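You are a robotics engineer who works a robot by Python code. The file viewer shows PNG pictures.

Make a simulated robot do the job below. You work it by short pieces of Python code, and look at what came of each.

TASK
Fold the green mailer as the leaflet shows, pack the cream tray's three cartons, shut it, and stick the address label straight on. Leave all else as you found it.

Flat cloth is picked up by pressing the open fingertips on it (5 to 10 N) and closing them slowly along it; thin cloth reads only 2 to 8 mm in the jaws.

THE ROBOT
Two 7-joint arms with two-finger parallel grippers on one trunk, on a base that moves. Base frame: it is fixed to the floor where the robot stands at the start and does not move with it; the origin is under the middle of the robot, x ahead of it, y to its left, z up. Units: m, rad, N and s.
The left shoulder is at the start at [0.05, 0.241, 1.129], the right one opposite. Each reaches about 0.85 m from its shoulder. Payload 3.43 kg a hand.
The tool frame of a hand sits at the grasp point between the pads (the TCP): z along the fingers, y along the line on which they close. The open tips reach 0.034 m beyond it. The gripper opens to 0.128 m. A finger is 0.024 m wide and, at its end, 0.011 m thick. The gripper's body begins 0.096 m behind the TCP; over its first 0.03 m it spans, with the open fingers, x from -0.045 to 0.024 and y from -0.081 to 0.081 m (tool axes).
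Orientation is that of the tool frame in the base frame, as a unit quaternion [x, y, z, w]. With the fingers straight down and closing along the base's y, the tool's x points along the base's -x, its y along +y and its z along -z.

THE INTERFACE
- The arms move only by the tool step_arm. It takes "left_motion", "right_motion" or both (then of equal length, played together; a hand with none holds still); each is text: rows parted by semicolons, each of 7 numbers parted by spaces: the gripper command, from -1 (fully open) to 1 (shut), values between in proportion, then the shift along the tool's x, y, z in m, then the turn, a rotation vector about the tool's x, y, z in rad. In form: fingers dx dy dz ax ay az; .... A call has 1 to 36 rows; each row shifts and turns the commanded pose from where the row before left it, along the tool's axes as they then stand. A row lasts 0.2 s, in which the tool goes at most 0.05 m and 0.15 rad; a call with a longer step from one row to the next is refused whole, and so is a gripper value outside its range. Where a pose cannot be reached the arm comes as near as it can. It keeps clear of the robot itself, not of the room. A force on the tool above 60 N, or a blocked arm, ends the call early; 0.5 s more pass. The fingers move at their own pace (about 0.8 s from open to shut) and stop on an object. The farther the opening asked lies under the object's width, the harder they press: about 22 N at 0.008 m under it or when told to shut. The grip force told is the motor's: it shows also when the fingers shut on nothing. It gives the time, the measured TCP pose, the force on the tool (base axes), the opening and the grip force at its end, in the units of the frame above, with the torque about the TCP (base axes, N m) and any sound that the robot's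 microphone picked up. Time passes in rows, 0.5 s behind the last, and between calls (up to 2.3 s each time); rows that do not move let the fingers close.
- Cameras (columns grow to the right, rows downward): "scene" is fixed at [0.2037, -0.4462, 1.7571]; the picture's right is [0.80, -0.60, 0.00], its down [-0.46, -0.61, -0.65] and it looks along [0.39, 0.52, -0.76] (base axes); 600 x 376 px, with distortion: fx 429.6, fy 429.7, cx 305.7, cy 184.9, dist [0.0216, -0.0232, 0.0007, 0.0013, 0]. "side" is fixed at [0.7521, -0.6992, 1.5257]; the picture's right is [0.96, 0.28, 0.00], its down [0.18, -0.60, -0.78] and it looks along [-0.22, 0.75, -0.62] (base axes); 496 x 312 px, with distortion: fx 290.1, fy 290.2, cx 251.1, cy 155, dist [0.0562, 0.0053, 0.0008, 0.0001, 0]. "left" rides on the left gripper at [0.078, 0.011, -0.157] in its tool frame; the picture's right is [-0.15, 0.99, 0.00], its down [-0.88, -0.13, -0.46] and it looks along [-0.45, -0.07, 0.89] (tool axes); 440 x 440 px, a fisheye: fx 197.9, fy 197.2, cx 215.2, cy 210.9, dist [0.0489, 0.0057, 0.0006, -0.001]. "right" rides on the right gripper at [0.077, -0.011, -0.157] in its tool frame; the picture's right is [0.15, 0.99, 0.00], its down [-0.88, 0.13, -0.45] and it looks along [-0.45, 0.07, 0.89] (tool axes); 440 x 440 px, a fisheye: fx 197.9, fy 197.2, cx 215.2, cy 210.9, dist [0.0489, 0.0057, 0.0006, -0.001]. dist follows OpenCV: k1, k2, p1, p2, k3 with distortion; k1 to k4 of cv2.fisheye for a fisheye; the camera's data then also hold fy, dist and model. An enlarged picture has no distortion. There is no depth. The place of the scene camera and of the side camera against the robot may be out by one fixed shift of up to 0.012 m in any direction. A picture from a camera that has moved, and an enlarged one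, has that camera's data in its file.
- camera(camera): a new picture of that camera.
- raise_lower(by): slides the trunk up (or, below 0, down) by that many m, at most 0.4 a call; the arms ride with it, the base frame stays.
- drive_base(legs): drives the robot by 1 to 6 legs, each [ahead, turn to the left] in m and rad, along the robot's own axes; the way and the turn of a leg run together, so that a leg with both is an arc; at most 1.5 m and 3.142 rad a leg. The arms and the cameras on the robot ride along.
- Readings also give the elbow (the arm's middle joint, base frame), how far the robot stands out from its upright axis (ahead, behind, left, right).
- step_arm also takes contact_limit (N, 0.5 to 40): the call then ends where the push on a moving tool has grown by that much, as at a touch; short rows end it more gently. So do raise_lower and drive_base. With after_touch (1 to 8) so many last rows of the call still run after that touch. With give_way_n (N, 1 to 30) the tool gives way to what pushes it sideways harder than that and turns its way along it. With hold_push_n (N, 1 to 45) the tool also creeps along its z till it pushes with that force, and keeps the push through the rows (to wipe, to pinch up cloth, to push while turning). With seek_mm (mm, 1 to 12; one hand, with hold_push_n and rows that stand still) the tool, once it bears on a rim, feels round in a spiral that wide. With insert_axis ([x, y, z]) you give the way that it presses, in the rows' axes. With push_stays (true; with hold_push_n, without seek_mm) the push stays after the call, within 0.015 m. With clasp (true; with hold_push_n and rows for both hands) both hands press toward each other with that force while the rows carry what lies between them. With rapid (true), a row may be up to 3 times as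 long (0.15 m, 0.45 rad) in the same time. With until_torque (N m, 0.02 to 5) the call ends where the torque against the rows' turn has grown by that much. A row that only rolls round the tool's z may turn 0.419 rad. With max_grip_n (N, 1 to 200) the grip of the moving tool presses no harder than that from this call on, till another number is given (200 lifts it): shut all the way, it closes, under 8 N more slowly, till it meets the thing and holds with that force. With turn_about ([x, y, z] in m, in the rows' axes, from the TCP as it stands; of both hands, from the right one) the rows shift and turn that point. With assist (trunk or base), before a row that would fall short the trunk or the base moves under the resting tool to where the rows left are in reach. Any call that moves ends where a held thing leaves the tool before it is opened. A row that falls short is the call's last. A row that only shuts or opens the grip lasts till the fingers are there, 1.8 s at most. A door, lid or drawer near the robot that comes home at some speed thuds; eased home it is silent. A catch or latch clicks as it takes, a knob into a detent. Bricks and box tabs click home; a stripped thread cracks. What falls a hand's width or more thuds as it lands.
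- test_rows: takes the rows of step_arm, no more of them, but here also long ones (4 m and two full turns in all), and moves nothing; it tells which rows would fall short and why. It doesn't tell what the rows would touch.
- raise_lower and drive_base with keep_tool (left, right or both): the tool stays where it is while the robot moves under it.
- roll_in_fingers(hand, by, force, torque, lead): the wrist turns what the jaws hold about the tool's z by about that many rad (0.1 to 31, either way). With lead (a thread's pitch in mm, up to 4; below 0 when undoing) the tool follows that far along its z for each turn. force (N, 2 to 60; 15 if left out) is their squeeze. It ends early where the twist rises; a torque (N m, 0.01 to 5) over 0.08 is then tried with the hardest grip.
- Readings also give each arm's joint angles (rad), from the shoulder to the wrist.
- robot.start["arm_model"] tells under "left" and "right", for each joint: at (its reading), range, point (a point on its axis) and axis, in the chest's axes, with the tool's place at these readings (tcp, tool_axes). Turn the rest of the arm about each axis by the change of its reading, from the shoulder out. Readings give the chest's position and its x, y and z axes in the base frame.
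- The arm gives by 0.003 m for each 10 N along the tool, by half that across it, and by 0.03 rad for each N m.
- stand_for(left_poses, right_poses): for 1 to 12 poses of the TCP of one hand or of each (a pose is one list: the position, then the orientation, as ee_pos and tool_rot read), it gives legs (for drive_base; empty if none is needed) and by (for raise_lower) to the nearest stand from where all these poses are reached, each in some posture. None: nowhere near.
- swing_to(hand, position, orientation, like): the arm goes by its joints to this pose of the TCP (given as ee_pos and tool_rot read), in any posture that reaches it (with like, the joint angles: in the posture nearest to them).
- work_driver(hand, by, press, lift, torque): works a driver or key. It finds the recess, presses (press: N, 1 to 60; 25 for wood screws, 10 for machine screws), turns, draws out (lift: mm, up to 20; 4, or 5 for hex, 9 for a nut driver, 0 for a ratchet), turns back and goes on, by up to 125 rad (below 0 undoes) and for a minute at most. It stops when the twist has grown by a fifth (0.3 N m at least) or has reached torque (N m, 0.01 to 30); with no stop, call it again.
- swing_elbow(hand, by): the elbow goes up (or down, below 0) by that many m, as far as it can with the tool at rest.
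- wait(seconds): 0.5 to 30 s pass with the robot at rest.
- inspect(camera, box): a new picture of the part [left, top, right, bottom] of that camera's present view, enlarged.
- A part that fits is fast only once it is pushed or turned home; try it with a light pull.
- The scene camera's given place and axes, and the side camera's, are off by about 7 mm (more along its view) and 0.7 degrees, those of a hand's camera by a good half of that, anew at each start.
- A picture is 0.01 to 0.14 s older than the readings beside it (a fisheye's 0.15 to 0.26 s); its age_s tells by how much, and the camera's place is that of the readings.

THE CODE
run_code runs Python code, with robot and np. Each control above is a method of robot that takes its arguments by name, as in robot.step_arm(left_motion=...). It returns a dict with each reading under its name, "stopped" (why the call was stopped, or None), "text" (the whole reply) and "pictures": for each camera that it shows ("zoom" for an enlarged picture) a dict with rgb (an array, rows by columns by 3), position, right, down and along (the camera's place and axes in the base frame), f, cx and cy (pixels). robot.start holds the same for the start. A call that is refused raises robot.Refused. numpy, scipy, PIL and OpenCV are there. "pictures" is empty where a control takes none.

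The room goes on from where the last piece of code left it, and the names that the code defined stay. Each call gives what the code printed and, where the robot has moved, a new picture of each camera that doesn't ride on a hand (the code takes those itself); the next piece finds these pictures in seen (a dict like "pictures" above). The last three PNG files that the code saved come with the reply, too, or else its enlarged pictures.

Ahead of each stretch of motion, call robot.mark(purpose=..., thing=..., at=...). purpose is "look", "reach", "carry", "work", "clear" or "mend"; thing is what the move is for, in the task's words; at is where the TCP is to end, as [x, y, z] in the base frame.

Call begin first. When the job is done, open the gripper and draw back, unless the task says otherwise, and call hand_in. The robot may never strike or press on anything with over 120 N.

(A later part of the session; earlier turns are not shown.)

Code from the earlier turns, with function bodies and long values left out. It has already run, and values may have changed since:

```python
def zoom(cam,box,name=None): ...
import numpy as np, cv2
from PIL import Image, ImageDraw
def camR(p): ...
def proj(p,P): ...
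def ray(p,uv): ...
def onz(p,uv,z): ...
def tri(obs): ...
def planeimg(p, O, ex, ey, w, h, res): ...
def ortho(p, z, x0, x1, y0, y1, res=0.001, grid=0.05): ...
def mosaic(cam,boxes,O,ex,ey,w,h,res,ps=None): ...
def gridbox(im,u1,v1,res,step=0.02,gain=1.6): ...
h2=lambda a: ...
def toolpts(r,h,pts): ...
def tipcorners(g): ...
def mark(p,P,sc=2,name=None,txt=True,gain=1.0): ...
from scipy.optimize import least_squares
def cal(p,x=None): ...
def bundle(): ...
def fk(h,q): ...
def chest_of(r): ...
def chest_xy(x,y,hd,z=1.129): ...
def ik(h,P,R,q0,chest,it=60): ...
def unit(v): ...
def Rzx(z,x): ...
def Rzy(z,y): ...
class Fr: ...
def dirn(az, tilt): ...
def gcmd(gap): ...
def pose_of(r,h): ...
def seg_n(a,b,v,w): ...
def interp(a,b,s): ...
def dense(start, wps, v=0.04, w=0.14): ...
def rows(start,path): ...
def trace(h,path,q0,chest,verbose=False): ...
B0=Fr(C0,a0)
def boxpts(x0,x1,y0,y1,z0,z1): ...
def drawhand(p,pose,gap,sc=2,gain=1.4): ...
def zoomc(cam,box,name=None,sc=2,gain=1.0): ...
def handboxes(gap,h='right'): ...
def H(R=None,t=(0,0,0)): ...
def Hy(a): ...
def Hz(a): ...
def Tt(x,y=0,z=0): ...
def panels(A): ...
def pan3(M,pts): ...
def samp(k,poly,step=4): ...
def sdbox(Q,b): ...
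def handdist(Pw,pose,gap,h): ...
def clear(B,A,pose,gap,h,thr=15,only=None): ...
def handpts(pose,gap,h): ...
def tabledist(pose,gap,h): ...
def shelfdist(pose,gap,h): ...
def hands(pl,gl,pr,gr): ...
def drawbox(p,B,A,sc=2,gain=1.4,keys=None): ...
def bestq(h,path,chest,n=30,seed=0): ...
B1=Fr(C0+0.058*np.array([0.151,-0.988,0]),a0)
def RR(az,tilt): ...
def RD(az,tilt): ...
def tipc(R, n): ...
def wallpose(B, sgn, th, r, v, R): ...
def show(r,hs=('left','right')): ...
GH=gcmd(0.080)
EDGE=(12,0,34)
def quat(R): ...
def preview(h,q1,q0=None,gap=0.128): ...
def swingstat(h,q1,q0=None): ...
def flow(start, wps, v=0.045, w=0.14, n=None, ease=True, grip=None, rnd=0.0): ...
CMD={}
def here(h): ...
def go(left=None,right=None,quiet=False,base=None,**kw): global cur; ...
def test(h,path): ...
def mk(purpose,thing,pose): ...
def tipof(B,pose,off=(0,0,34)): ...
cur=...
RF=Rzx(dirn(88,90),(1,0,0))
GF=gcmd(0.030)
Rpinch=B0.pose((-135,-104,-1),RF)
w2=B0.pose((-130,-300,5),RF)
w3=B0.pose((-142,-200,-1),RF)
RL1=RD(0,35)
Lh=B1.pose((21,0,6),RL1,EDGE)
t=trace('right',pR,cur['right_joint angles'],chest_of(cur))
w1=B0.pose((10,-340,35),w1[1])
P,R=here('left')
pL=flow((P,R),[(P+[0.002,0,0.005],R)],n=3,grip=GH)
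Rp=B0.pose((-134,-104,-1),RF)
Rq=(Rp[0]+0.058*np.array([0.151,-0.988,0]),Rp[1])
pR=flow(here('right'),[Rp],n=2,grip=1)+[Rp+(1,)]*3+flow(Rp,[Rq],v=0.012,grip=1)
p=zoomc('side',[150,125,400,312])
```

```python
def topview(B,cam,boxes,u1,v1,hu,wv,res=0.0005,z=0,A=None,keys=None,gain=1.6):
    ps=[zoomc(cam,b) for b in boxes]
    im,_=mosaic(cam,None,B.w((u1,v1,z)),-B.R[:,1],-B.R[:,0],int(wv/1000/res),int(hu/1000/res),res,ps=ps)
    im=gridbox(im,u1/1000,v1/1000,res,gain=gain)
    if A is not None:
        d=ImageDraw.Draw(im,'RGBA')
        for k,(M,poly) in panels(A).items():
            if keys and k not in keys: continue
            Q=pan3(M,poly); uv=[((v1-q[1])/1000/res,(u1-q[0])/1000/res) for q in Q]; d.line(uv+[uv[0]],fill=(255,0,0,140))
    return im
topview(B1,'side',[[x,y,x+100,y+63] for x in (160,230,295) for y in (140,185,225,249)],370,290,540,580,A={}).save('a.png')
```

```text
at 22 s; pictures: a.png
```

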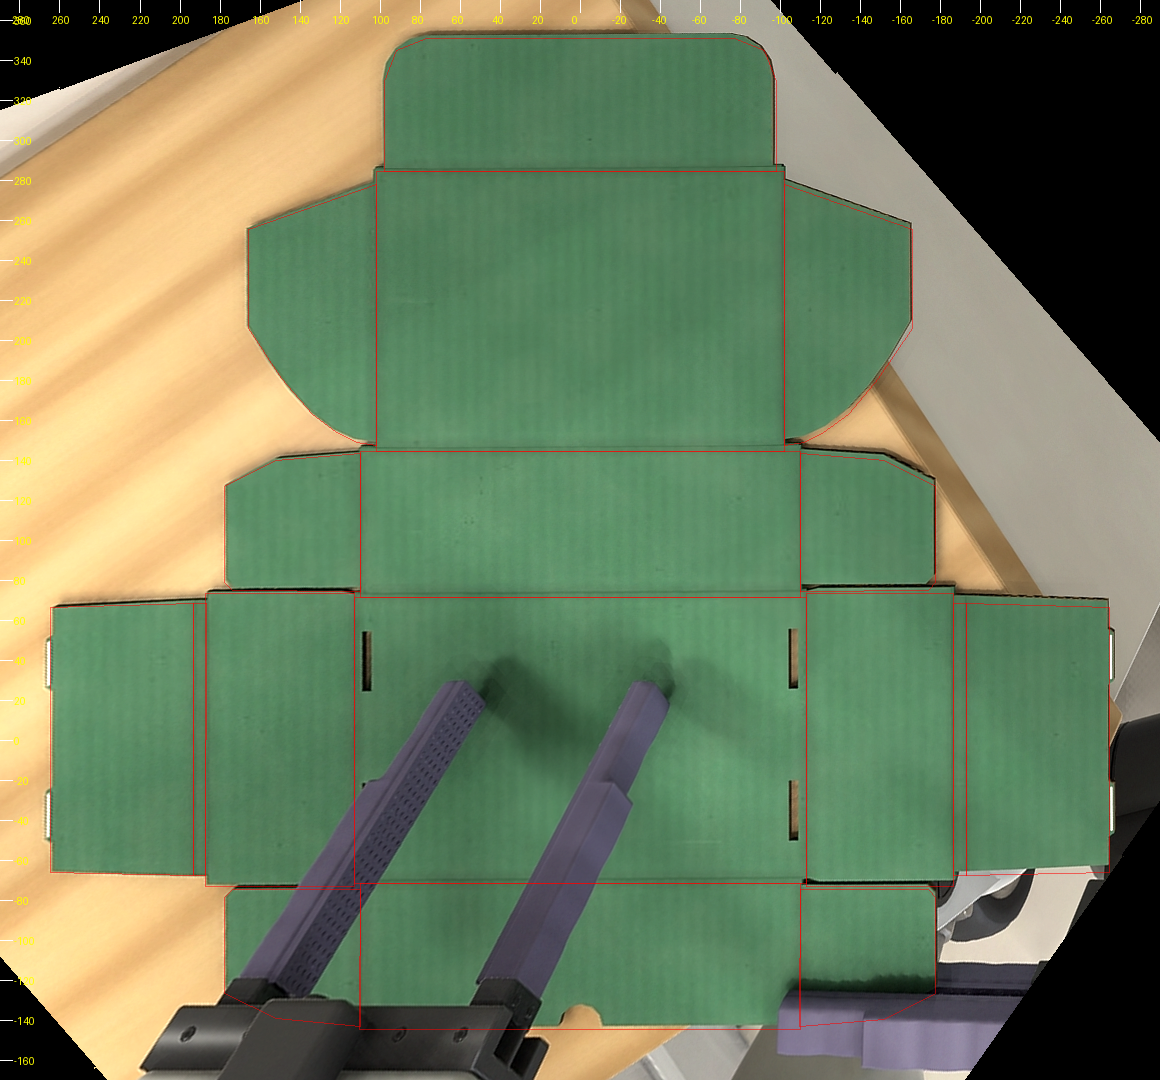

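```python
B1=Fr(B1.w((2.1,-0.2,0)),B1.a+np.radians(0.33))
def press(h,N,n=5,path=None):
    P,R=here(h); Rl=R if path is None else R
    return go(**{h:path or [(P,R,None)]*n},hold_push_n=N,insert_axis=(R.T@np.array([0,0,-1.])).round(4).tolist(),push_stays=True)
def facepose(B,hinge,e,n,r,R,corners,thick=1.4):
    # put the given tip corners (tool mm) against the outer face of a panel: hinge point, e along the panel, n its inner normal
    cs=np.array(corners,float)@R.T; d=cs@n; w=np.exp((d-d.max())/1.5); c=(cs*w[:,None]).sum(0)/w.sum()
    s=np.cross(e,n); p=np.array(hinge,float)+e*(r-c@e)-n*(thick+d.max())-s*(cs.mean(0)@s)
    return (B.w(p),B.R@R)
def longwall(B,sgn,th,r,v,R,corners):
    t=np.radians(th); e=np.array([sgn*np.cos(t),0,np.sin(t)]); n=np.array([-sgn*np.sin(t),0,np.cos(t)])
    return facepose(B,(sgn*71.5,v,-1.4),e,n,r,R,corners)
def lowf(g): return [(x,g/2+y,34) for x in(-12,12) for y in(0,10)]
SHUT=[(x,y,34) for x in(-12,12) for y in(-10,10)]
G=60
def fw(th):
    az=np.interp(th,[0,60,110],[88,84,80]); tl=np.interp(th,[0,80,120],[90,90,84]); r=np.interp(th,[0,20,60,90,130],[63,55,58,58,60]); v=np.interp(th,[0,25,45],[-104,-103,-92])
    return longwall(B1,-1,th,r,v,Rzx(dirn(az,tl),(1,0,0)),lowf(G))
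for th in (0,10,20,30,45,60,75,90,105,115,130,140):
    p=fw(th); print(th,tipof(B1,p,(0,G/2+5,34)),tabledist(p,G/1000,'right'),clear(B1,{'front':th},p,G/1000,'right',thr=12),hands(here('left'),.08,p,G/1000),clear(B1,{'front':th},here('left'),.08,'left',only=['front']))
mk('work','green mailer',B1.pose((18,3,0),RL1,EDGE)); press('left',14,n=6); print(tipof(B1,here('left'),EDGE))
```

```text
0 [-134.5 -104.    -7.8] 6.8 {'front': (np.float64(0.8), 'tip+'), 'earFR': (np.float64(0.8), 'fing+')} (np.float64(79.4), 'tip-') {}
10 [-140.5 -103.6    2.2] 11.7 {'front': (np.float64(0.9), 'tip+'), 'earFR': (np.float64(0.8), 'tip+')} (np.float64(78.7), 'tip-') {}
20 [-135.6 -103.2   11.1] 10.7 {'front': (np.float64(0.9), 'tip+'), 'earFR': (np.float64(1.0), 'tip+')} (np.float64(71.0), 'tip-') {}
30 [-132.5 -100.3   20.3] 17.3 {'front': (np.float64(0.8), 'tip+'), 'earFR': (np.float64(1.1), 'tip+')} (np.float64(63.2), 'tip-') {}
45 [-124.7  -92.    32.9] 29.6 {'front': (np.float64(0.9), 'tip+'), 'earFR': (np.float64(1.7), 'tip+')} (np.float64(47.7), 'tip-') {}
60 [-113.8  -92.    43.4] 35.9 {'front': (np.float64(1.4), 'tip+'), 'earFR': (np.float64(2.2), 'tip+')} (np.float64(37.7), 'tip-') {}
75 [-100.1  -92.    50.7] 41.4 {'front': (np.float64(0.8), 'tip+'), 'earFR': (np.float64(2.5), 'tip+')} (np.float64(32.0), 'tip-') {}
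90 [-84.8 -92.   56.6] 48.4 {'front': (np.float64(0.4), 'tip+'), 'earFR': (np.float64(2.7), 'tip+')} (np.float64(27.4), 'tip-') {}
105 [-69.9 -92.   59.2] 48.2 {'front': (np.float64(0.1), 'tip+'), 'earFR': (np.float64(2.8), 'tip+')} (np.float64(23.1), 'tip-') {}
115 [-59.8 -92.   57.2] 45.9 {'front': (np.float64(0.8), 'tip+'), 'earFR': (np.float64(2.8), 'tip+')} (np.float64(22.2), 'tip-') {'front': (np.float64(12.5), 'fing-')}
130 [-45.9 -92.   50.1] 37.0 {'front': (np.float64(0.3), 'tip+'), 'earFR': (np.float64(2.6), 'tip+')} (np.float64(21.1), 'tip-') {'front': (np.float64(5.0), 'fing-')}
140 [-38.3 -92.   43. ] 28.9 {'front': (np.float64(0.1), 'tip+'), 'earFR': (np.float64(2.3), 'tip+')} (np.float64(19.6), 'tip-') {'front': (np.float64(2.6), 'fing-')}
t 23.0 stopped: None
left [0.5931, -0.1384, 0.9169] [0.206, 0.932, -0.065, 0.293] F [-1.6, 3.5, 14.0] T [0.07, -0.1, 0.02] gap 0.0803 0.0 q [1.48, 0.22, -1.54, 1.79, 0.9, -1.44, 1.34]
left joints allow a turn about the tool's z of: [4.712, -2.618] | chest [0.1018, -0.0092, 1.1316]
left err mm [ 0.4 -0.3 -4.1] deg [-0.2  -0.55 -0.13]
[19.   2.8 -0.5]
at 23 s; pictures: scene, side
```

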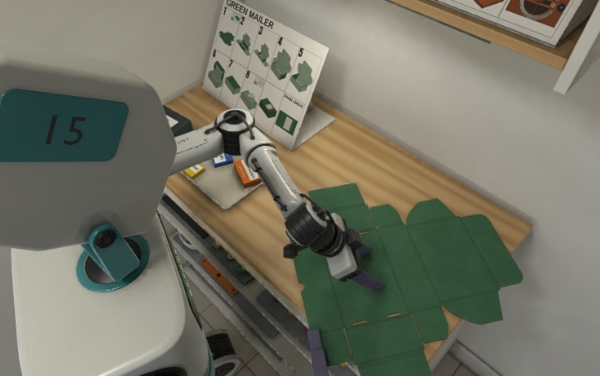

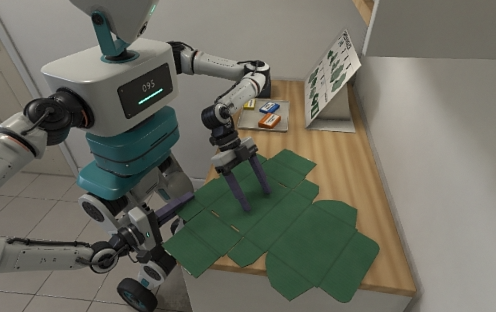

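```python
GW=gcmd(G/1000)
P,R=here('right')
path=[(P,R,GW)]+flow((P,R),[fw(t) for t in (5,20,30,45,60,75,90,105,115)],v=0.012,grip=GW)
print(len(path)); mk('work','green mailer front wall',fw(115))
if test('right',path):
    go(right=path); show(cur,['left'])
    p=zoomc('side',[150,140,310,270]); drawbox(p,B1,{'front':115},keys=['front','earFR','earFL','floor']).save('a.png')
    p=zoomc('scene',[260,200,460,376]); drawbox(p,B1,{'front':115},keys=['front','earFR','earFL','floor']).save('b.png')
```

```text
14
right 14 rows: every row is in reach
t 27.0 stopped: None
right [0.4707, -0.2188, 0.9804] [0.706, -0.212, 0.203, -0.645] F [-3.1, 2.9, 0.5] T [0.08, 0.11, 0.13] gap 0.0597 0.0 q [1.09, 1.47, -1.56, 2.22, 0.27, 0.42, -0.7]
right joints allow a turn about the tool's z of: [3.84, -2.443] | chest [0.1016, -0.0092, 1.1317]
right err mm [-2.5  2.4  2.5] deg [ 0.35 -0.04  0.2 ]
t 27.0 stopped: None
left [0.5949, -0.1411, 0.9167] [0.205, 0.93, -0.066, 0.298] F [2.5, -1.5, 12.1] T [-0.02, -0.26, 0.09] gap 0.08 0.0 q [1.48, 0.22, -1.55, 1.79, 0.88, -1.44, 1.34]
right joints allow a turn about the tool's z of: [3.84, -2.443] | chest [0.1016, -0.0092, 1.1317]
at 27 s; pictures: scene, side, a.png, b.png
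```

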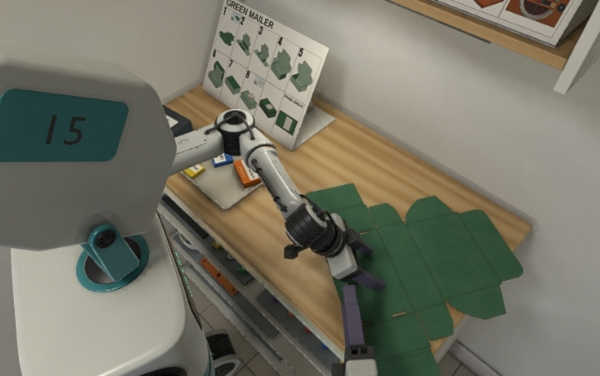

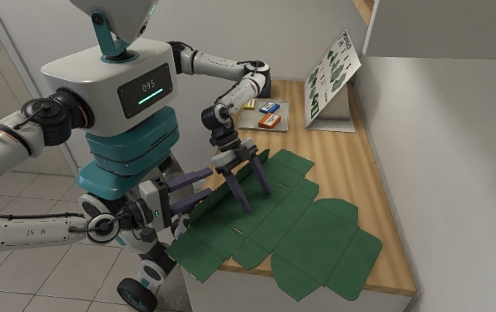

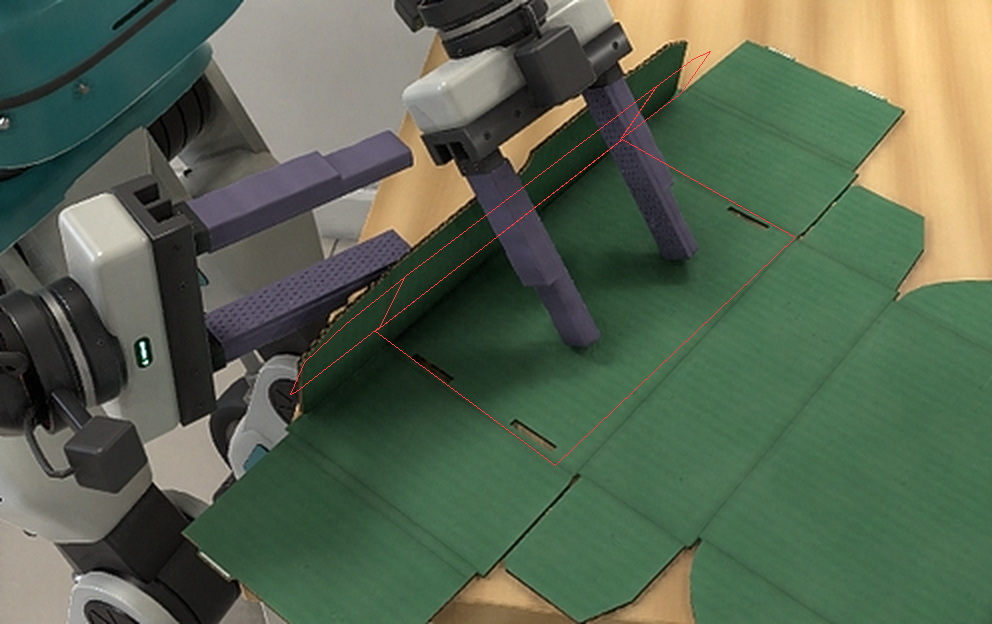

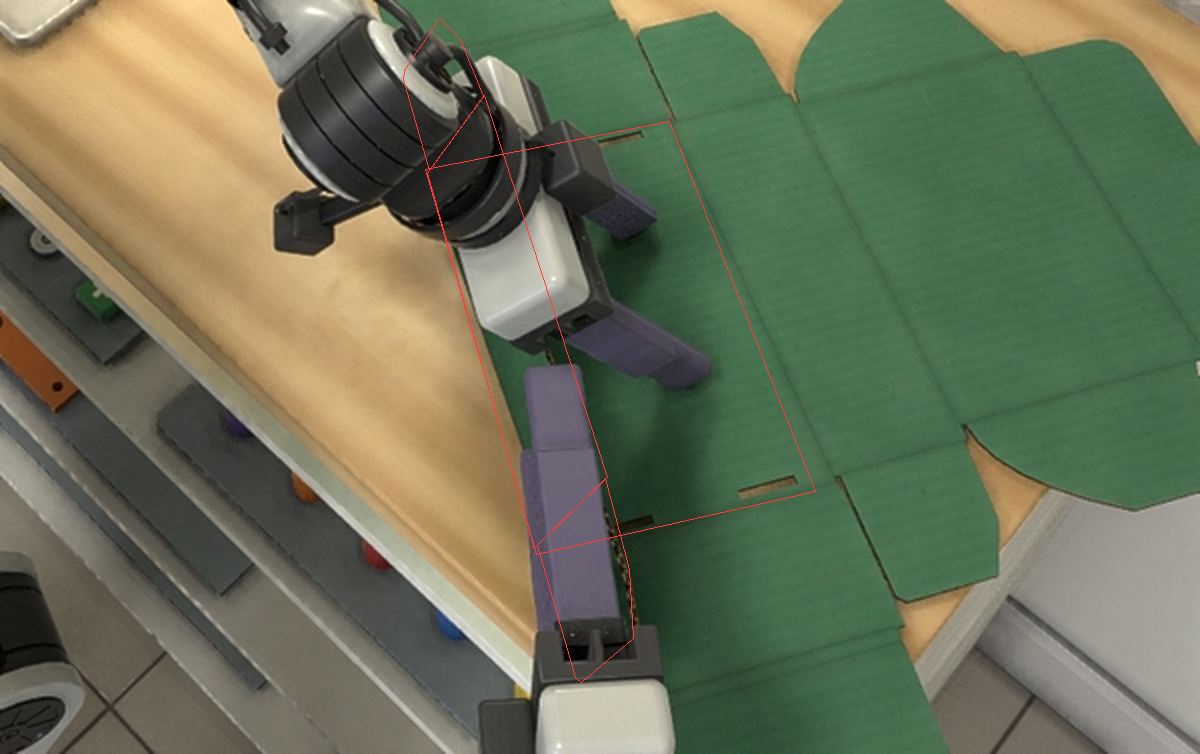

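```python
lib5 = r'''
from scipy.ndimage import map_coordinates
TH=1.4
_p0=panels
def panels(A): return {k:(Tt(0,0,1-TH)@M,poly) for k,(M,poly) in _p0(A).items()}
HINGE={'floor':[0,1,2,3],'front':[0,2,3],'back':[0,1,2,3],'lid':[0,1,2,3],'tuck':[7],'flapL':[7],'flapR':[7],'earFL':[5],'earFR':[5],'earBL':[5],'earBR':[5],'outL':[1,3],'outR':[1,3],'stripL':[0,1,2,3],'stripR':[0,1,2,3],'inL':[3],'inR':[3]}
def green(p):
    if 'gm' not in p:
        im=cv2.GaussianBlur(p['rgb'].astype(np.float32),(0,0),0.7); p['gm']=((im[...,1]-im[...,0])/(im[...,1]+im[...,0]+12)).astype(np.float32)
        p['hand']=((im[...,2]>im[...,1]+3)|(im.max(2)<38)).astype(np.float32)
    return p['gm']
def edgepts(A,keys,campos_b,step=6,allv=False):
    out=[]; nr=[]
    for k,(M,poly) in panels(A).items():
        if k not in keys: continue
        poly=np.array(poly,float); cen=poly.mean(0); s=np.sign((campos_b-M[:3,3])@M[:3,2])
        for i,(a,b) in enumerate(zip(poly,np.roll(poly,-1,0))):
            if i in HINGE[k] and not allv: continue
            L=np.linalg.norm(b-a); n=int(L/step)
            if n==0: continue
            t=(b-a)/L; m=np.array([t[1],-t[0]]); m*=np.sign(m@(a-cen))
            q=a+(b-a)*((np.arange(n)+.5)/n)[:,None]
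            out.append(pan3(M,q)+s*TH*M[:3,2]); nr.append(np.c_[np.tile(M[:3,:2]@t,(n,1)),np.tile(M[:3,:2]@m,(n,1))])
    return np.vstack(out),np.vstack(nr)
def fitbox(ps,B,A,keys,free=(),pose=True,rng=(14,8,5,3,3),pts=(),allv=False,quiet=False):
    A=dict(A); free=list(free); x=np.r_[0,0,0,[A.get(k,0) for k in free]].astype(float)
    def mod(x):
        return Fr(B.w((x[0]*pose,x[1]*pose,0)),B.a+np.radians(x[2]*pose)),{**A,**dict(zip(free,x[3:]))}
    x00=x.copy()
    for R_ in rng:
        Bx,Ax=mod(x); data=[]
        for p in ps:
            if not keys: break
            cb=Bx.b(p['position']); E,N=edgepts(Ax,keys,cb,allv=allv); uv=proj(p,Bx.w(E)); t=proj(p,Bx.w(E+N[:,:3]))-uv; o=proj(p,Bx.w(E+N[:,3:]))-uv
            nn=np.c_[t[:,1],-t[:,0]]; nn/=np.linalg.norm(nn,axis=1)[:,None]; nn*=np.sign((nn*o).sum(1))[:,None]
            sc=p['f']/np.linalg.norm(Bx.O-p['position'])/1000; s=np.arange(-R_*sc-3,R_*sc+3,0.25); g=green(p); Hh,Ww=g.shape
            S=uv[:,None]+s[None,:,None]*nn[:,None]; v=map_coordinates(g,[S[...,1],S[...,0]],order=1,cval=-9); hd=map_coordinates(p['hand'],[S[...,1],S[...,0]],order=1)
            ok=np.zeros(len(E),bool); tg=uv.copy()
            for i in range(len(E)):
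                c=np.where((v[i,:-1]>0.09)&(v[i,1:]<=0.09))[0]; c=[j for j in c if 10<=j<len(s)-11 and v[i,j-10]>0.12 and -1<v[i,j+10]<0.05 and hd[i,j+10]<0.5]
                if c: j=min(c,key=lambda j:abs(s[j])); ok[i]=True; tg[i]=S[i,j]
            data.append((p,cb,ok,tg,nn,sc))
        def res(x):
            Bx,Ax=mod(x); r=[(x-x00)*0.01]
            for p,cb,ok,tg,nn,sc in data:
                E,_=edgepts(Ax,keys,cb,allv=allv); r.append((((proj(p,Bx.w(E))-tg)*nn).sum(1)/sc)[ok])
            pn=panels(Ax)
            for p,k,loc,uv in pts:
                M,poly=pn[k]; q=poly[loc] if isinstance(loc,int) else loc; sc=p['f']/np.linalg.norm(Bx.O-p['position'])/1000
                r.append(2*(proj(p,Bx.w(pan3(M,[q])))[0]-h2(uv))/sc)
            return np.concatenate(r)
        s_=least_squares(res,x,loss='cauchy',f_scale=max(0.6,R_/5)); x=s_.x
    Bx,Ax=mod(x)
    if not quiet: print('fit d(u,v,deg)',x[:3].round(2),{k:round(float(Ax[k]),1) for k in free},'n',len(s_.fun),'med',np.median(np.abs(s_.fun)).round(2))
    return Bx,Ax
'''
open('lib5.py','w').write(lib5); exec(lib5)
FLAT=['tuck','flapL','flapR','earBL','earBR','inL','inR']
pa=zoomc('side',[150,125,400,312]); pb=zoomc('scene',[270,170,540,376])
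B2,A=fitbox([pa,pb],Fr(B1.w((4,0,0)),B1.a+np.radians(2)),{'front':112},FLAT)
pc=zoomc('side',[150,140,310,270])
_,A=fitbox([pc],B2,A,['front','earFL','earFR'],free=['front'],pose=False)
drawbox(pa,B2,A).save('a.png'); drawbox(pc,B2,A,keys=['front','earFL','earFR']).save('b.png')
print(tipof(B2,here('left'),EDGE),clear(B2,A,here('right'),.06,'right'))
```

```text
fit d(u,v,deg) [ 0.58 -2.58  1.04] {} n 416 med 1.05
fit d(u,v,deg) [0. 0. 0.] {'front': 101.6} n 50 med 0.37
[17.6  2.7 -0.6] {'front': (np.float64(0.4), 'tip+'), 'earFR': (np.float64(4.9), 'tip+')}
at 27 s; pictures: a.png, b.png
```

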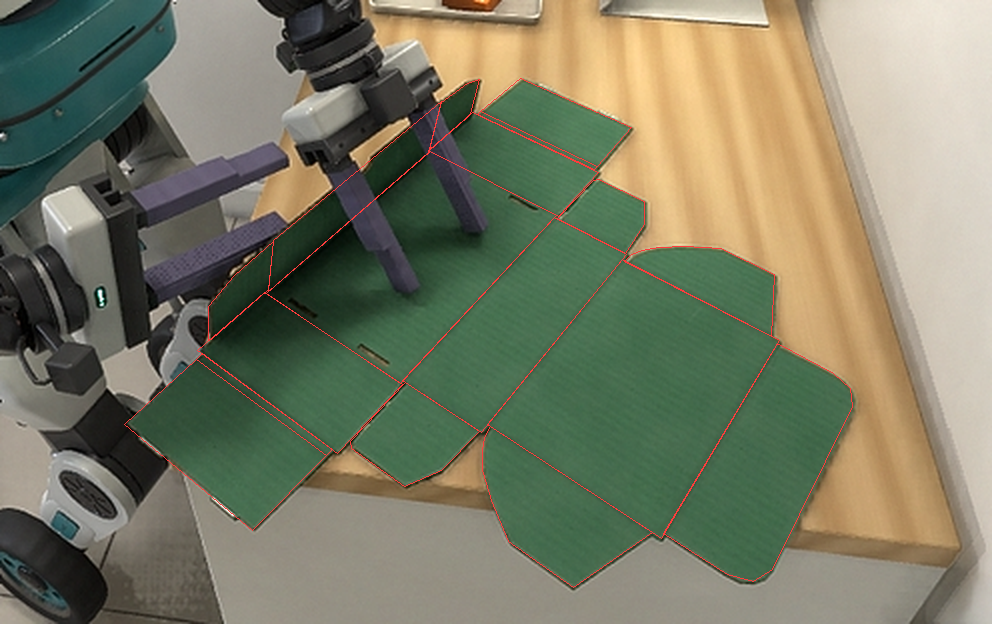

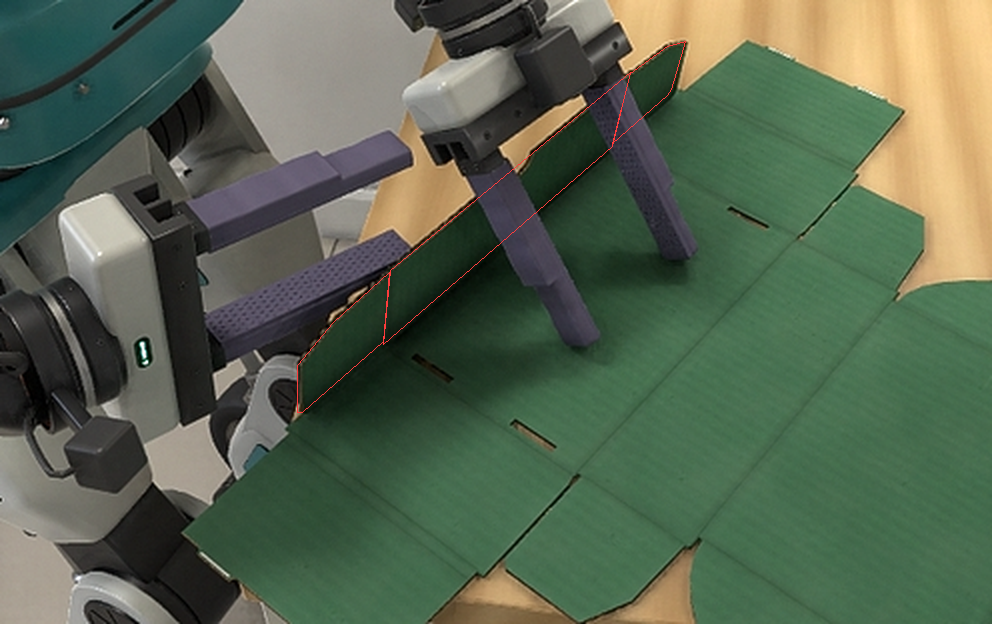

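```python
mk('work','green mailer',here('left')); press('left',26,n=4)
B1=B2
mk('work','green mailer front wall',fw(68))
go(right=flow(CMD['right'],[fw(95),fw(80),fw(68)],v=0.014,grip=GW),base={'right':CMD['right']})
pa=zoomc('side',[150,125,400,312]); pc=zoomc('side',[150,140,310,270])
B2,A=fitbox([pa],B2,A,FLAT)
_,A=fitbox([pc],B2,{'front':75},['front','earFL','earFR'],free=['front'],pose=False,rng=(20,12,6,3,3))
drawbox(pc,B2,A,keys=['front','earFL','earFR']).save('b.png'); print(clear(B2,A,here('right'),.06,'right'))
```

```text
t 28.0 stopped: None
left [0.5945, -0.141, 0.9164] [0.204, 0.928, -0.067, 0.304] F [1.9, 1.9, 26.3] T [0.01, -0.38, 0.04] gap 0.08 0.1 q [1.48, 0.23, -1.55, 1.8, 0.87, -1.44, 1.35]
left joints allow a turn about the tool's z of: [4.712, -2.618] | chest [0.0999, -0.0085, 1.1309]
left err mm [-0.4  0.1 -0.3] deg [-0.3  -0.68  0.07]
t 29.8 stopped: None
right [0.4384, -0.2172, 0.9678] [0.687, -0.169, 0.175, -0.684] F [-2.6, 0.6, 0.5] T [0.0, 0.06, 0.06] gap 0.0599 0.1 q [0.99, 1.47, -1.59, 2.16, 0.3, 0.63, -0.83]
right joints allow a turn about the tool's z of: [3.84, -2.094] | chest [0.0999, -0.0086, 1.1308]
right err mm [0.7 1.1 2.6] deg [-0.35 -0.41 -0.17]
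fit d(u,v,deg) [ 0.21 -0.3   0.01] {} n 225 med 0.88
fit d(u,v,deg) [0. 0. 0.] {'front': 69.8} n 34 med 0.39
{'front': (np.float64(1.4), 'tip+'), 'earFR': (np.float64(3.0), 'tip+')}
at 30 s; pictures: scene, side, b.png
```

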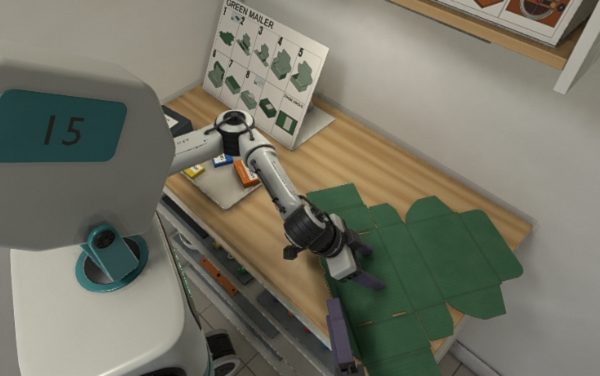

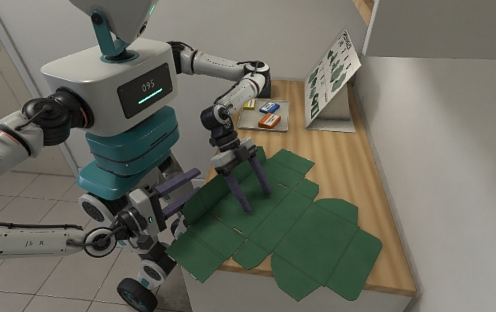

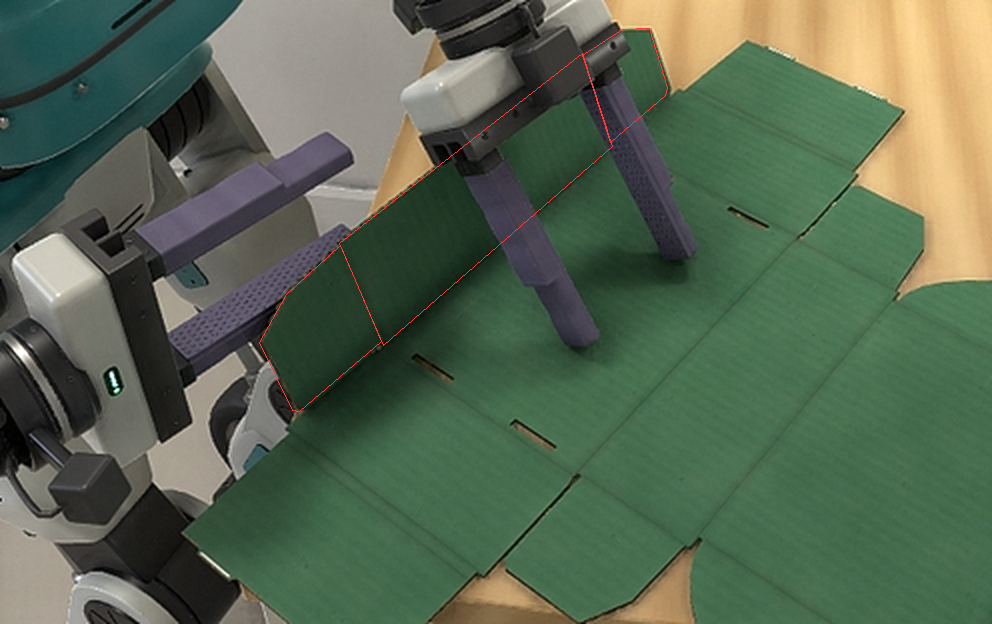

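```python
def meanF(h='right',t=1.5,B=None):
    global cur
    cur=robot.wait(seconds=t); B=B or B2
    F=np.array(cur[h+'_force'])@B.R; T=np.array(cur[h+'_wrist_torque'])@B.R; print(h,'t',cur['time_s'],'F(box)',F.round(2),'T',T.round(3)); return F
F=meanF(); print(cur['text'])
```

```text
right t 31.3 F(box) [-1.98  0.41 -0.2 ] T [0.039 0.037 0.05 ]
time_s: 31.3
left_ee_pos: [0.5945, -0.141, 0.9164]
left_tool_rot: [0.204, 0.928, -0.067, 0.304]
left_force: [2.3, 1.7, 25.7]
left_mean force: [1.61, 1.0, 26.59]
left_still pressing with: 26
left_wrist_torque: [0.02, -0.37, 0.04]
left_finger_gap: 0.08
left_grasp_force: 0.1
left_joint angles: [1.475, 0.227, -1.548, 1.799, 0.869, -1.436, 1.346]
left_elbow: [0.5027, 0.2159, 1.103]
right_ee_pos: [0.4394, -0.2173, 0.9651]
right_tool_rot: [0.687, -0.169, 0.175, -0.684]
right_force: [-1.7, 1.1, -0.2]
right_mean force: [-1.21, 0.46, 0.25]
right_wrist_torque: [0.05, 0.02, 0.05]
right_finger_gap: 0.0598
right_grasp_force: 0.0
right_joint angles: [0.99, 1.468, -1.587, 2.162, 0.307, 0.632, -0.831]
right_elbow: [0.0998, -0.562, 1.1024]
trunk travel left (down, up): [-0.3, 0.101]
robot x, y, heading: [0.101, -0.0095, -0.171]
stands out: [0.549, 0.28, 0.339, 0.609]
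chest position: [0.1, -0.0086, 1.1308]
chest axes: [[0.9852, -0.1713, 0.0023], [0.1713, 0.9852, -0.0003], [-0.0022, 0.0007, 1.0]]
at 31 s; pictures: scene, side
```

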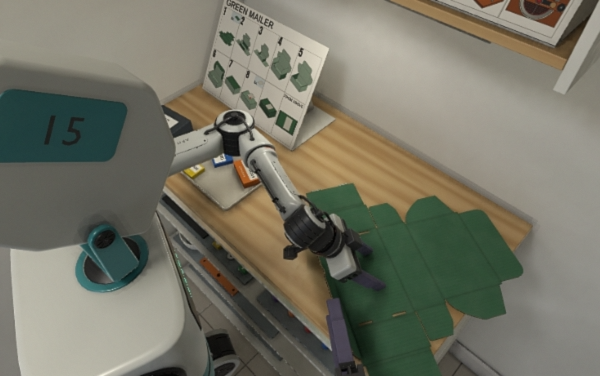

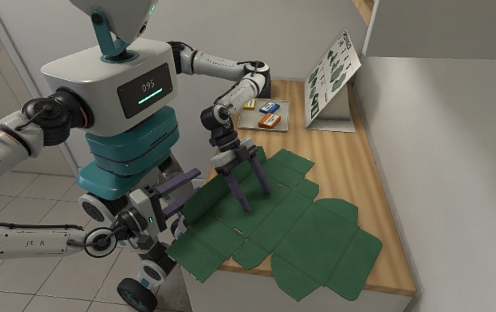

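```python
def meanF(h='right',t=1.0,B=None):
    global cur
    cur=robot.wait(seconds=t); B=B or B2
    F=np.array(cur[h+'_mean force'])@B.R; print(h,'t',cur['time_s'],'mean F(box)',F.round(2)); return F
B1=B2
path=flow(here('right'),[fw(t) for t in (80,95,110,125,139)],v=0.013,grip=GW); path+=[path[-1]]*3
print(hands(here('left'),.08,path[-1],.06),clear(B2,{'front':139},here('left'),.08,'left'))
mk('work','green mailer front wall',fw(139)); go(right=path); show(cur,['left'])
pa=zoomc('side',[150,125,400,312]); pc=zoomc('side',[150,140,310,270])
B2,A=fitbox([pa],B2,A,FLAT)
pr=zoomc('right',[110,130,320,300],'a.png')
drawbox(pc,B2,{'front':135},keys=['front','earFL','earFR']).save('b.png'); print(clear(B2,{'front':135},here('right'),.06,'right'), np.array(cur['right_mean force'])@B2.R)
```

```text
(np.float64(23.1), 'tip-') {'floor': (np.float64(-0.4), 'tip+'), 'front': (np.float64(-4.2), 'fing-')}
t 33.3 stopped: None
right [0.4941, -0.2361, 0.9685] [0.715, -0.196, 0.177, -0.648] F [-12.3, -0.1, 6.8] T [0.15, 0.36, 0.27] gap 0.0586 0.0 q [1.21, 1.39, -1.66, 2.04, 0.15, 0.55, -0.54]
right joints allow a turn about the tool's z of: [3.84, -3.491] | chest [0.1001, -0.0087, 1.1318]
right err mm [-6.5  2.6  3.7] deg [0.87 0.76 0.63]
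t 33.3 stopped: None
left [0.5951, -0.1413, 0.9165] [0.203, 0.931, -0.066, 0.298] F [4.8, -1.7, 25.3] T [0.21, 0.06, 0.22] gap 0.0806 0.1 q [1.48, 0.22, -1.54, 1.78, 0.88, -1.44, 1.34]
right joints allow a turn about the tool's z of: [3.84, -3.491] | chest [0.1001, -0.0087, 1.1318]
fit d(u,v,deg) [ 0.05 -0.1   0.08] {} n 224 med 0.76
{'front': (np.float64(3.9), 'tip+'), 'earFR': (np.float64(6.8), 'tip+')} [-12.33829075  -4.55433653   6.93      ]
at 33 s; pictures: scene, side, a.png, b.png
```

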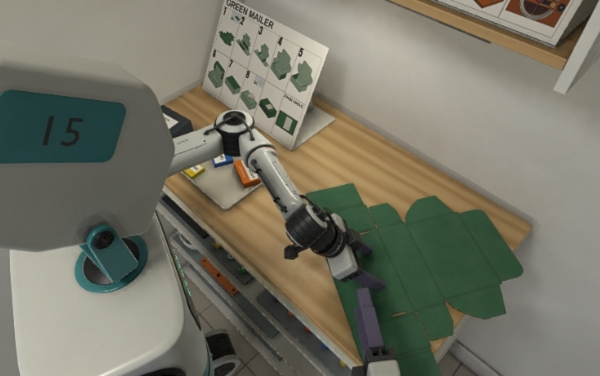

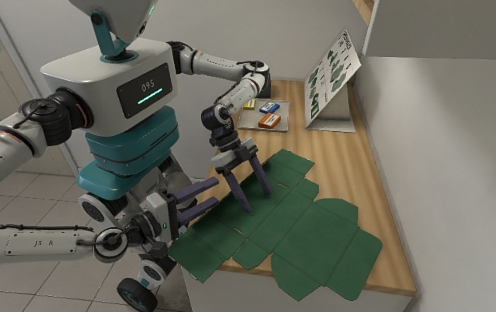

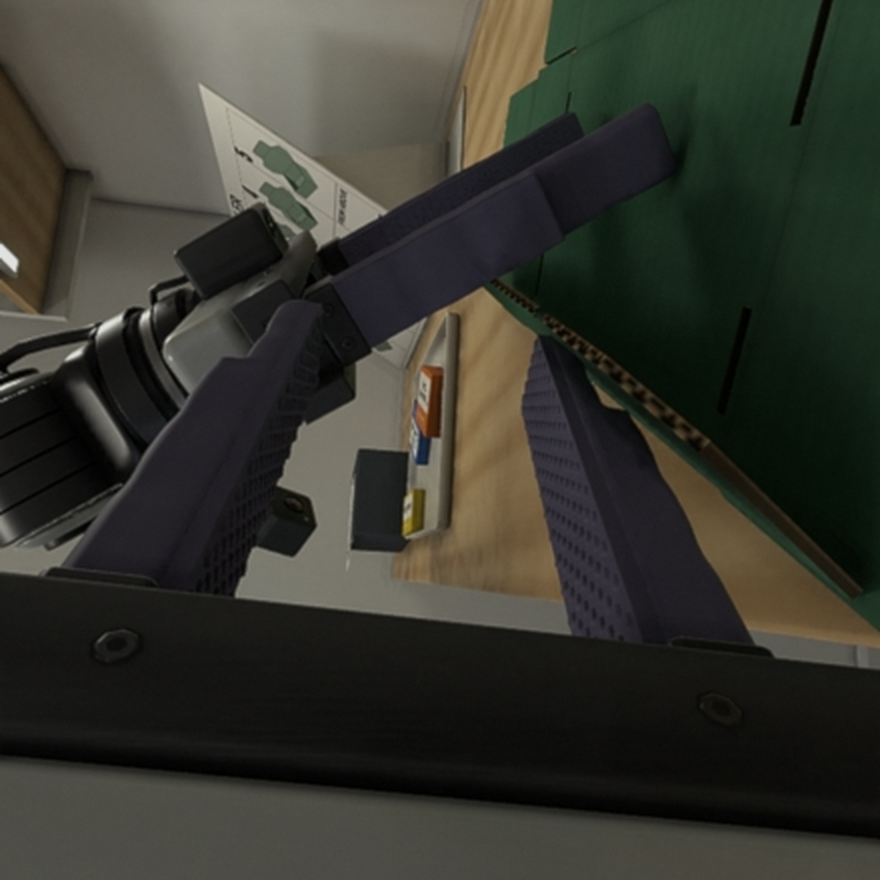

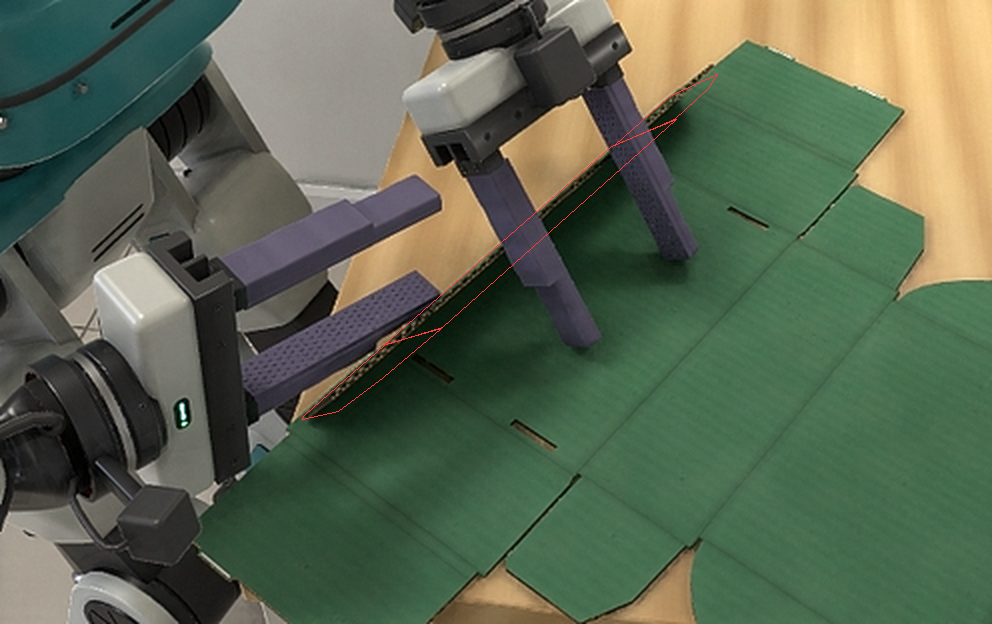

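```python
pc0=pc; pr0=pr
mk('work','green mailer front wall',fw(70))
path=flow(CMD['right'],[fw(t) for t in (125,110,95,80,70)],v=0.016,grip=GW); path+=[path[-1]]*2
go(right=path,base={'right':CMD['right']})
pa=zoomc('side',[150,125,400,312]); pc=zoomc('side',[150,140,310,270])
B2,A=fitbox([pa],B2,A,FLAT)
_,A=fitbox([pc],B2,{'front':80},['front','earFL','earFR'],free=['front'],pose=False,rng=(20,12,6,3,3))
drawbox(pc,B2,A,keys=['front','earFL','earFR']).save('b.png'); print(clear(B2,A,here('right'),.06,'right'), np.array(cur['right_mean force'])@B2.R)
_,A0=fitbox([pc0,pr0],B2,{'front':130},['front','earFL','earFR'],free=['front'],pose=False,rng=(8,6,3,3))
drawbox(pr0,B2,A0).save('a.png')
```

```text
t 35.0 stopped: None
right [0.4379, -0.2196, 0.9656] [-0.683, 0.173, -0.171, 0.688] F [-0.2, -0.3, -0.4] T [0.0, 0.02, 0.0] gap 0.0597 0.1 q [1.06, 1.47, -1.66, 2.15, 0.32, 0.65, -0.83]
right joints allow a turn about the tool's z of: [3.84, -2.269] | chest [0.1006, -0.0095, 1.1304]
right err mm [-1.6 -0.3 -0.5] deg [ 0.43  0.06 -0.02]
fit d(u,v,deg) [-0.01 -0.01 -0.01] {} n 226 med 0.87
fit d(u,v,deg) [0. 0. 0.] {'front': 70.5} n 33 med 0.39
{'front': (np.float64(2.7), 'tip+'), 'earFR': (np.float64(4.4), 'tip+')} [-0.52539404 -0.38698979 -0.66      ]
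fit d(u,v,deg) [0. 0. 0.] {'front': 133.1} n 30 med 1.21
at 35 s; pictures: scene, side, b.png, a.png
```

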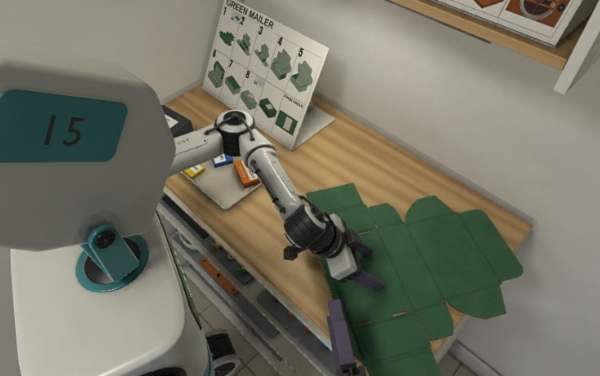

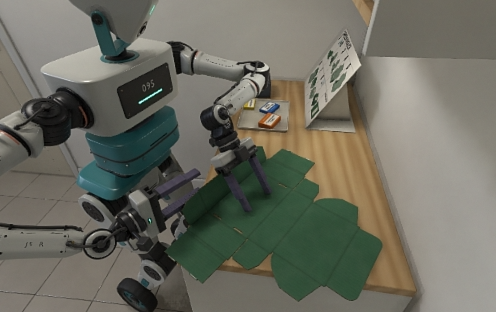

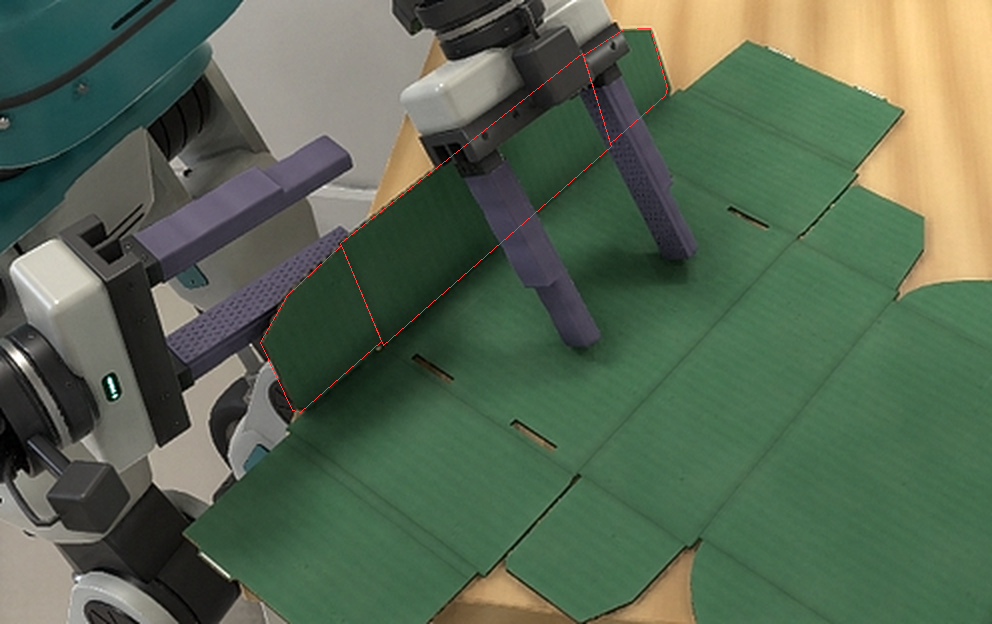

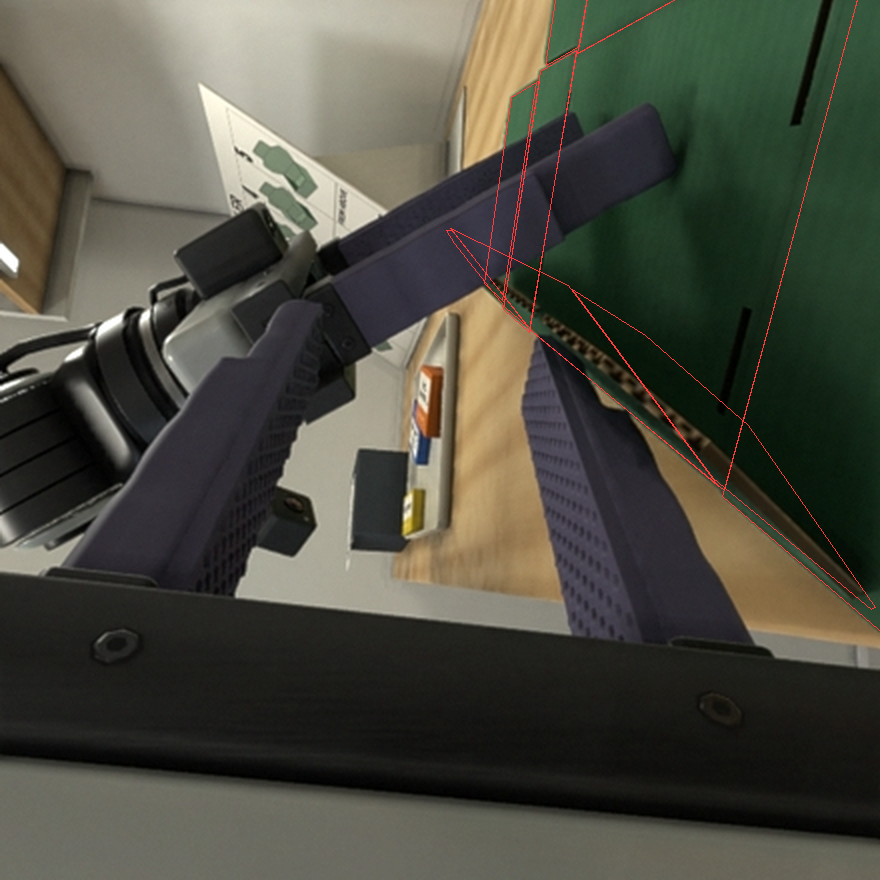

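```python
F=meanF(t=2.0)
pr=zoomc('right',[215,120,335,240],'a.png',gain=2)
pc=zoomc('side',[150,140,310,270])
_,A=fitbox([pc],B2,A,['front','earFL','earFR'],free=['front'],pose=False,rng=(6,3,3)); print(clear(B2,A,here('right'),.06,'right'))
```

```text
right t 37.0 mean F(box) [-0.5  -0.47 -0.31]
fit d(u,v,deg) [0. 0. 0.] {'front': 70.5} n 33 med 0.4
{'front': (np.float64(2.6), 'tip+'), 'earFR': (np.float64(4.3), 'tip+')}
at 37 s; pictures: scene, side, a.png
```

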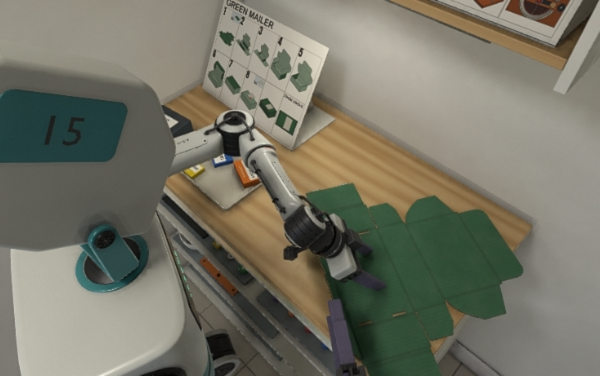

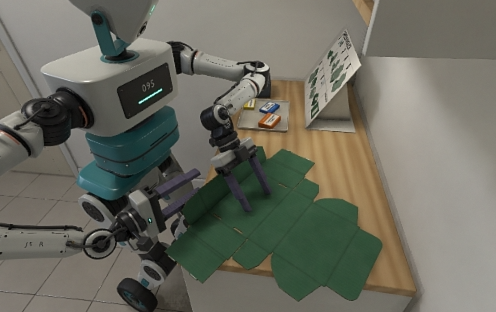

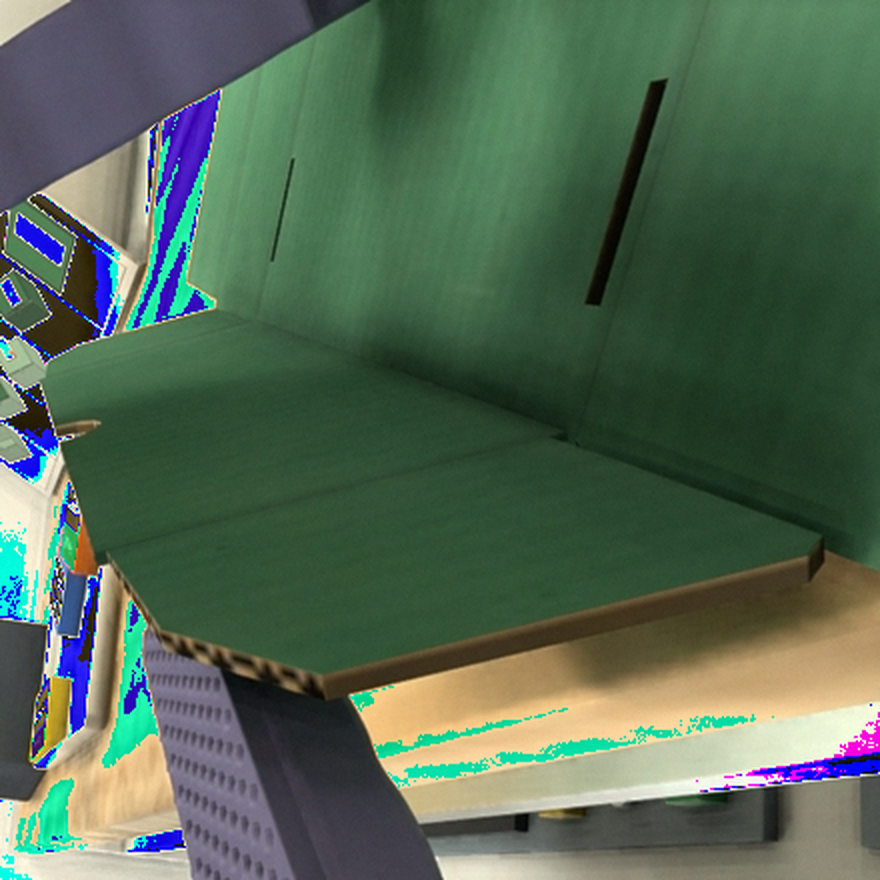

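```python
def zoomc(cam,box,name=None,sc=2,gain=1.0):
    p=zoom(cam,box); p['cam']=cam
    if name:
        im=Image.fromarray((p['rgb']*float(gain)).clip(0,255).astype(np.uint8)); im.resize((im.width*sc,im.height*sc),Image.LANCZOS).save(name)
    return cal(p)
for th in (122,126): drawbox(pr0,B2,{'front':th},keys=['front','earFR']).save('c%d.png'%th)
def fw(th):
    az=np.interp(th,[0,60,110],[88,84,82]); tl=np.interp(th,[0,80,120,160],[90,90,84,76]); r=np.interp(th,[0,20,60,90,130,170],[63,55,58,58,60,58]); v=np.interp(th,[0,25,45],[-104,-103,-92])
    return longwall(B2,-1,th,r,v,Rzx(dirn(az,tl),(1,0,0)),lowf(G))
P,R=here('left'); Ln=(P+0.016*B2.R[:,0],R)
for th in (130,145,160,170,177):
    p=fw(th); print(th,tipof(B2,p,(0,G/2+5,34)),tabledist(p,G/1000,'right'),clear(B2,{'front':th},p,G/1000,'right',thr=12),hands(Ln,.08,p,G/1000),clear(B2,{'front':th},Ln,.08,'left',only=['front']))
```

```text
130 [-46.  -92.   50.1] 40.5 {'front': (np.float64(0.2), 'tip+'), 'earFR': (np.float64(2.8), 'tip+')} (np.float64(25.1), 'tip-') {'front': (np.float64(10.8), 'fing-')}
145 [-35.7 -92.   38.3] 34.8 {'front': (np.float64(0.6), 'tip+'), 'earFR': (np.float64(3.2), 'tip+')} (np.float64(18.3), 'tip-') {'front': (np.float64(8.7), 'fing-')}
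160 [-28.8 -92.   24.4] 20.9 {'front': (np.float64(0.4), 'tip+'), 'earFR': (np.float64(3.6), 'tip+')} (np.float64(16.4), 'tip-') {'front': (np.float64(11.8), 'tip-')}
170 [-24.3 -92.   14.9] 11.4 {'floor': (np.float64(9.2), 'tip+'), 'front': (np.float64(0.1), 'tip+'), 'earFR': (np.float64(3.5), 'tip+')} (np.float64(22.1), 'tip-') {}
177 [-15.5 -92.    8. ] 4.5 {'floor': (np.float64(2.4), 'tip+'), 'front': (np.float64(-0.4), 'tip+'), 'earFR': (np.float64(3.2), 'tip+'), 'outR': (np.float64(7.1), 'fing+'), 'inR': (np.float64(9.0), 'body')} (np.float64(21.7), 'tip-') {}
at 37 s; pictures: c122.png, c126.png
```

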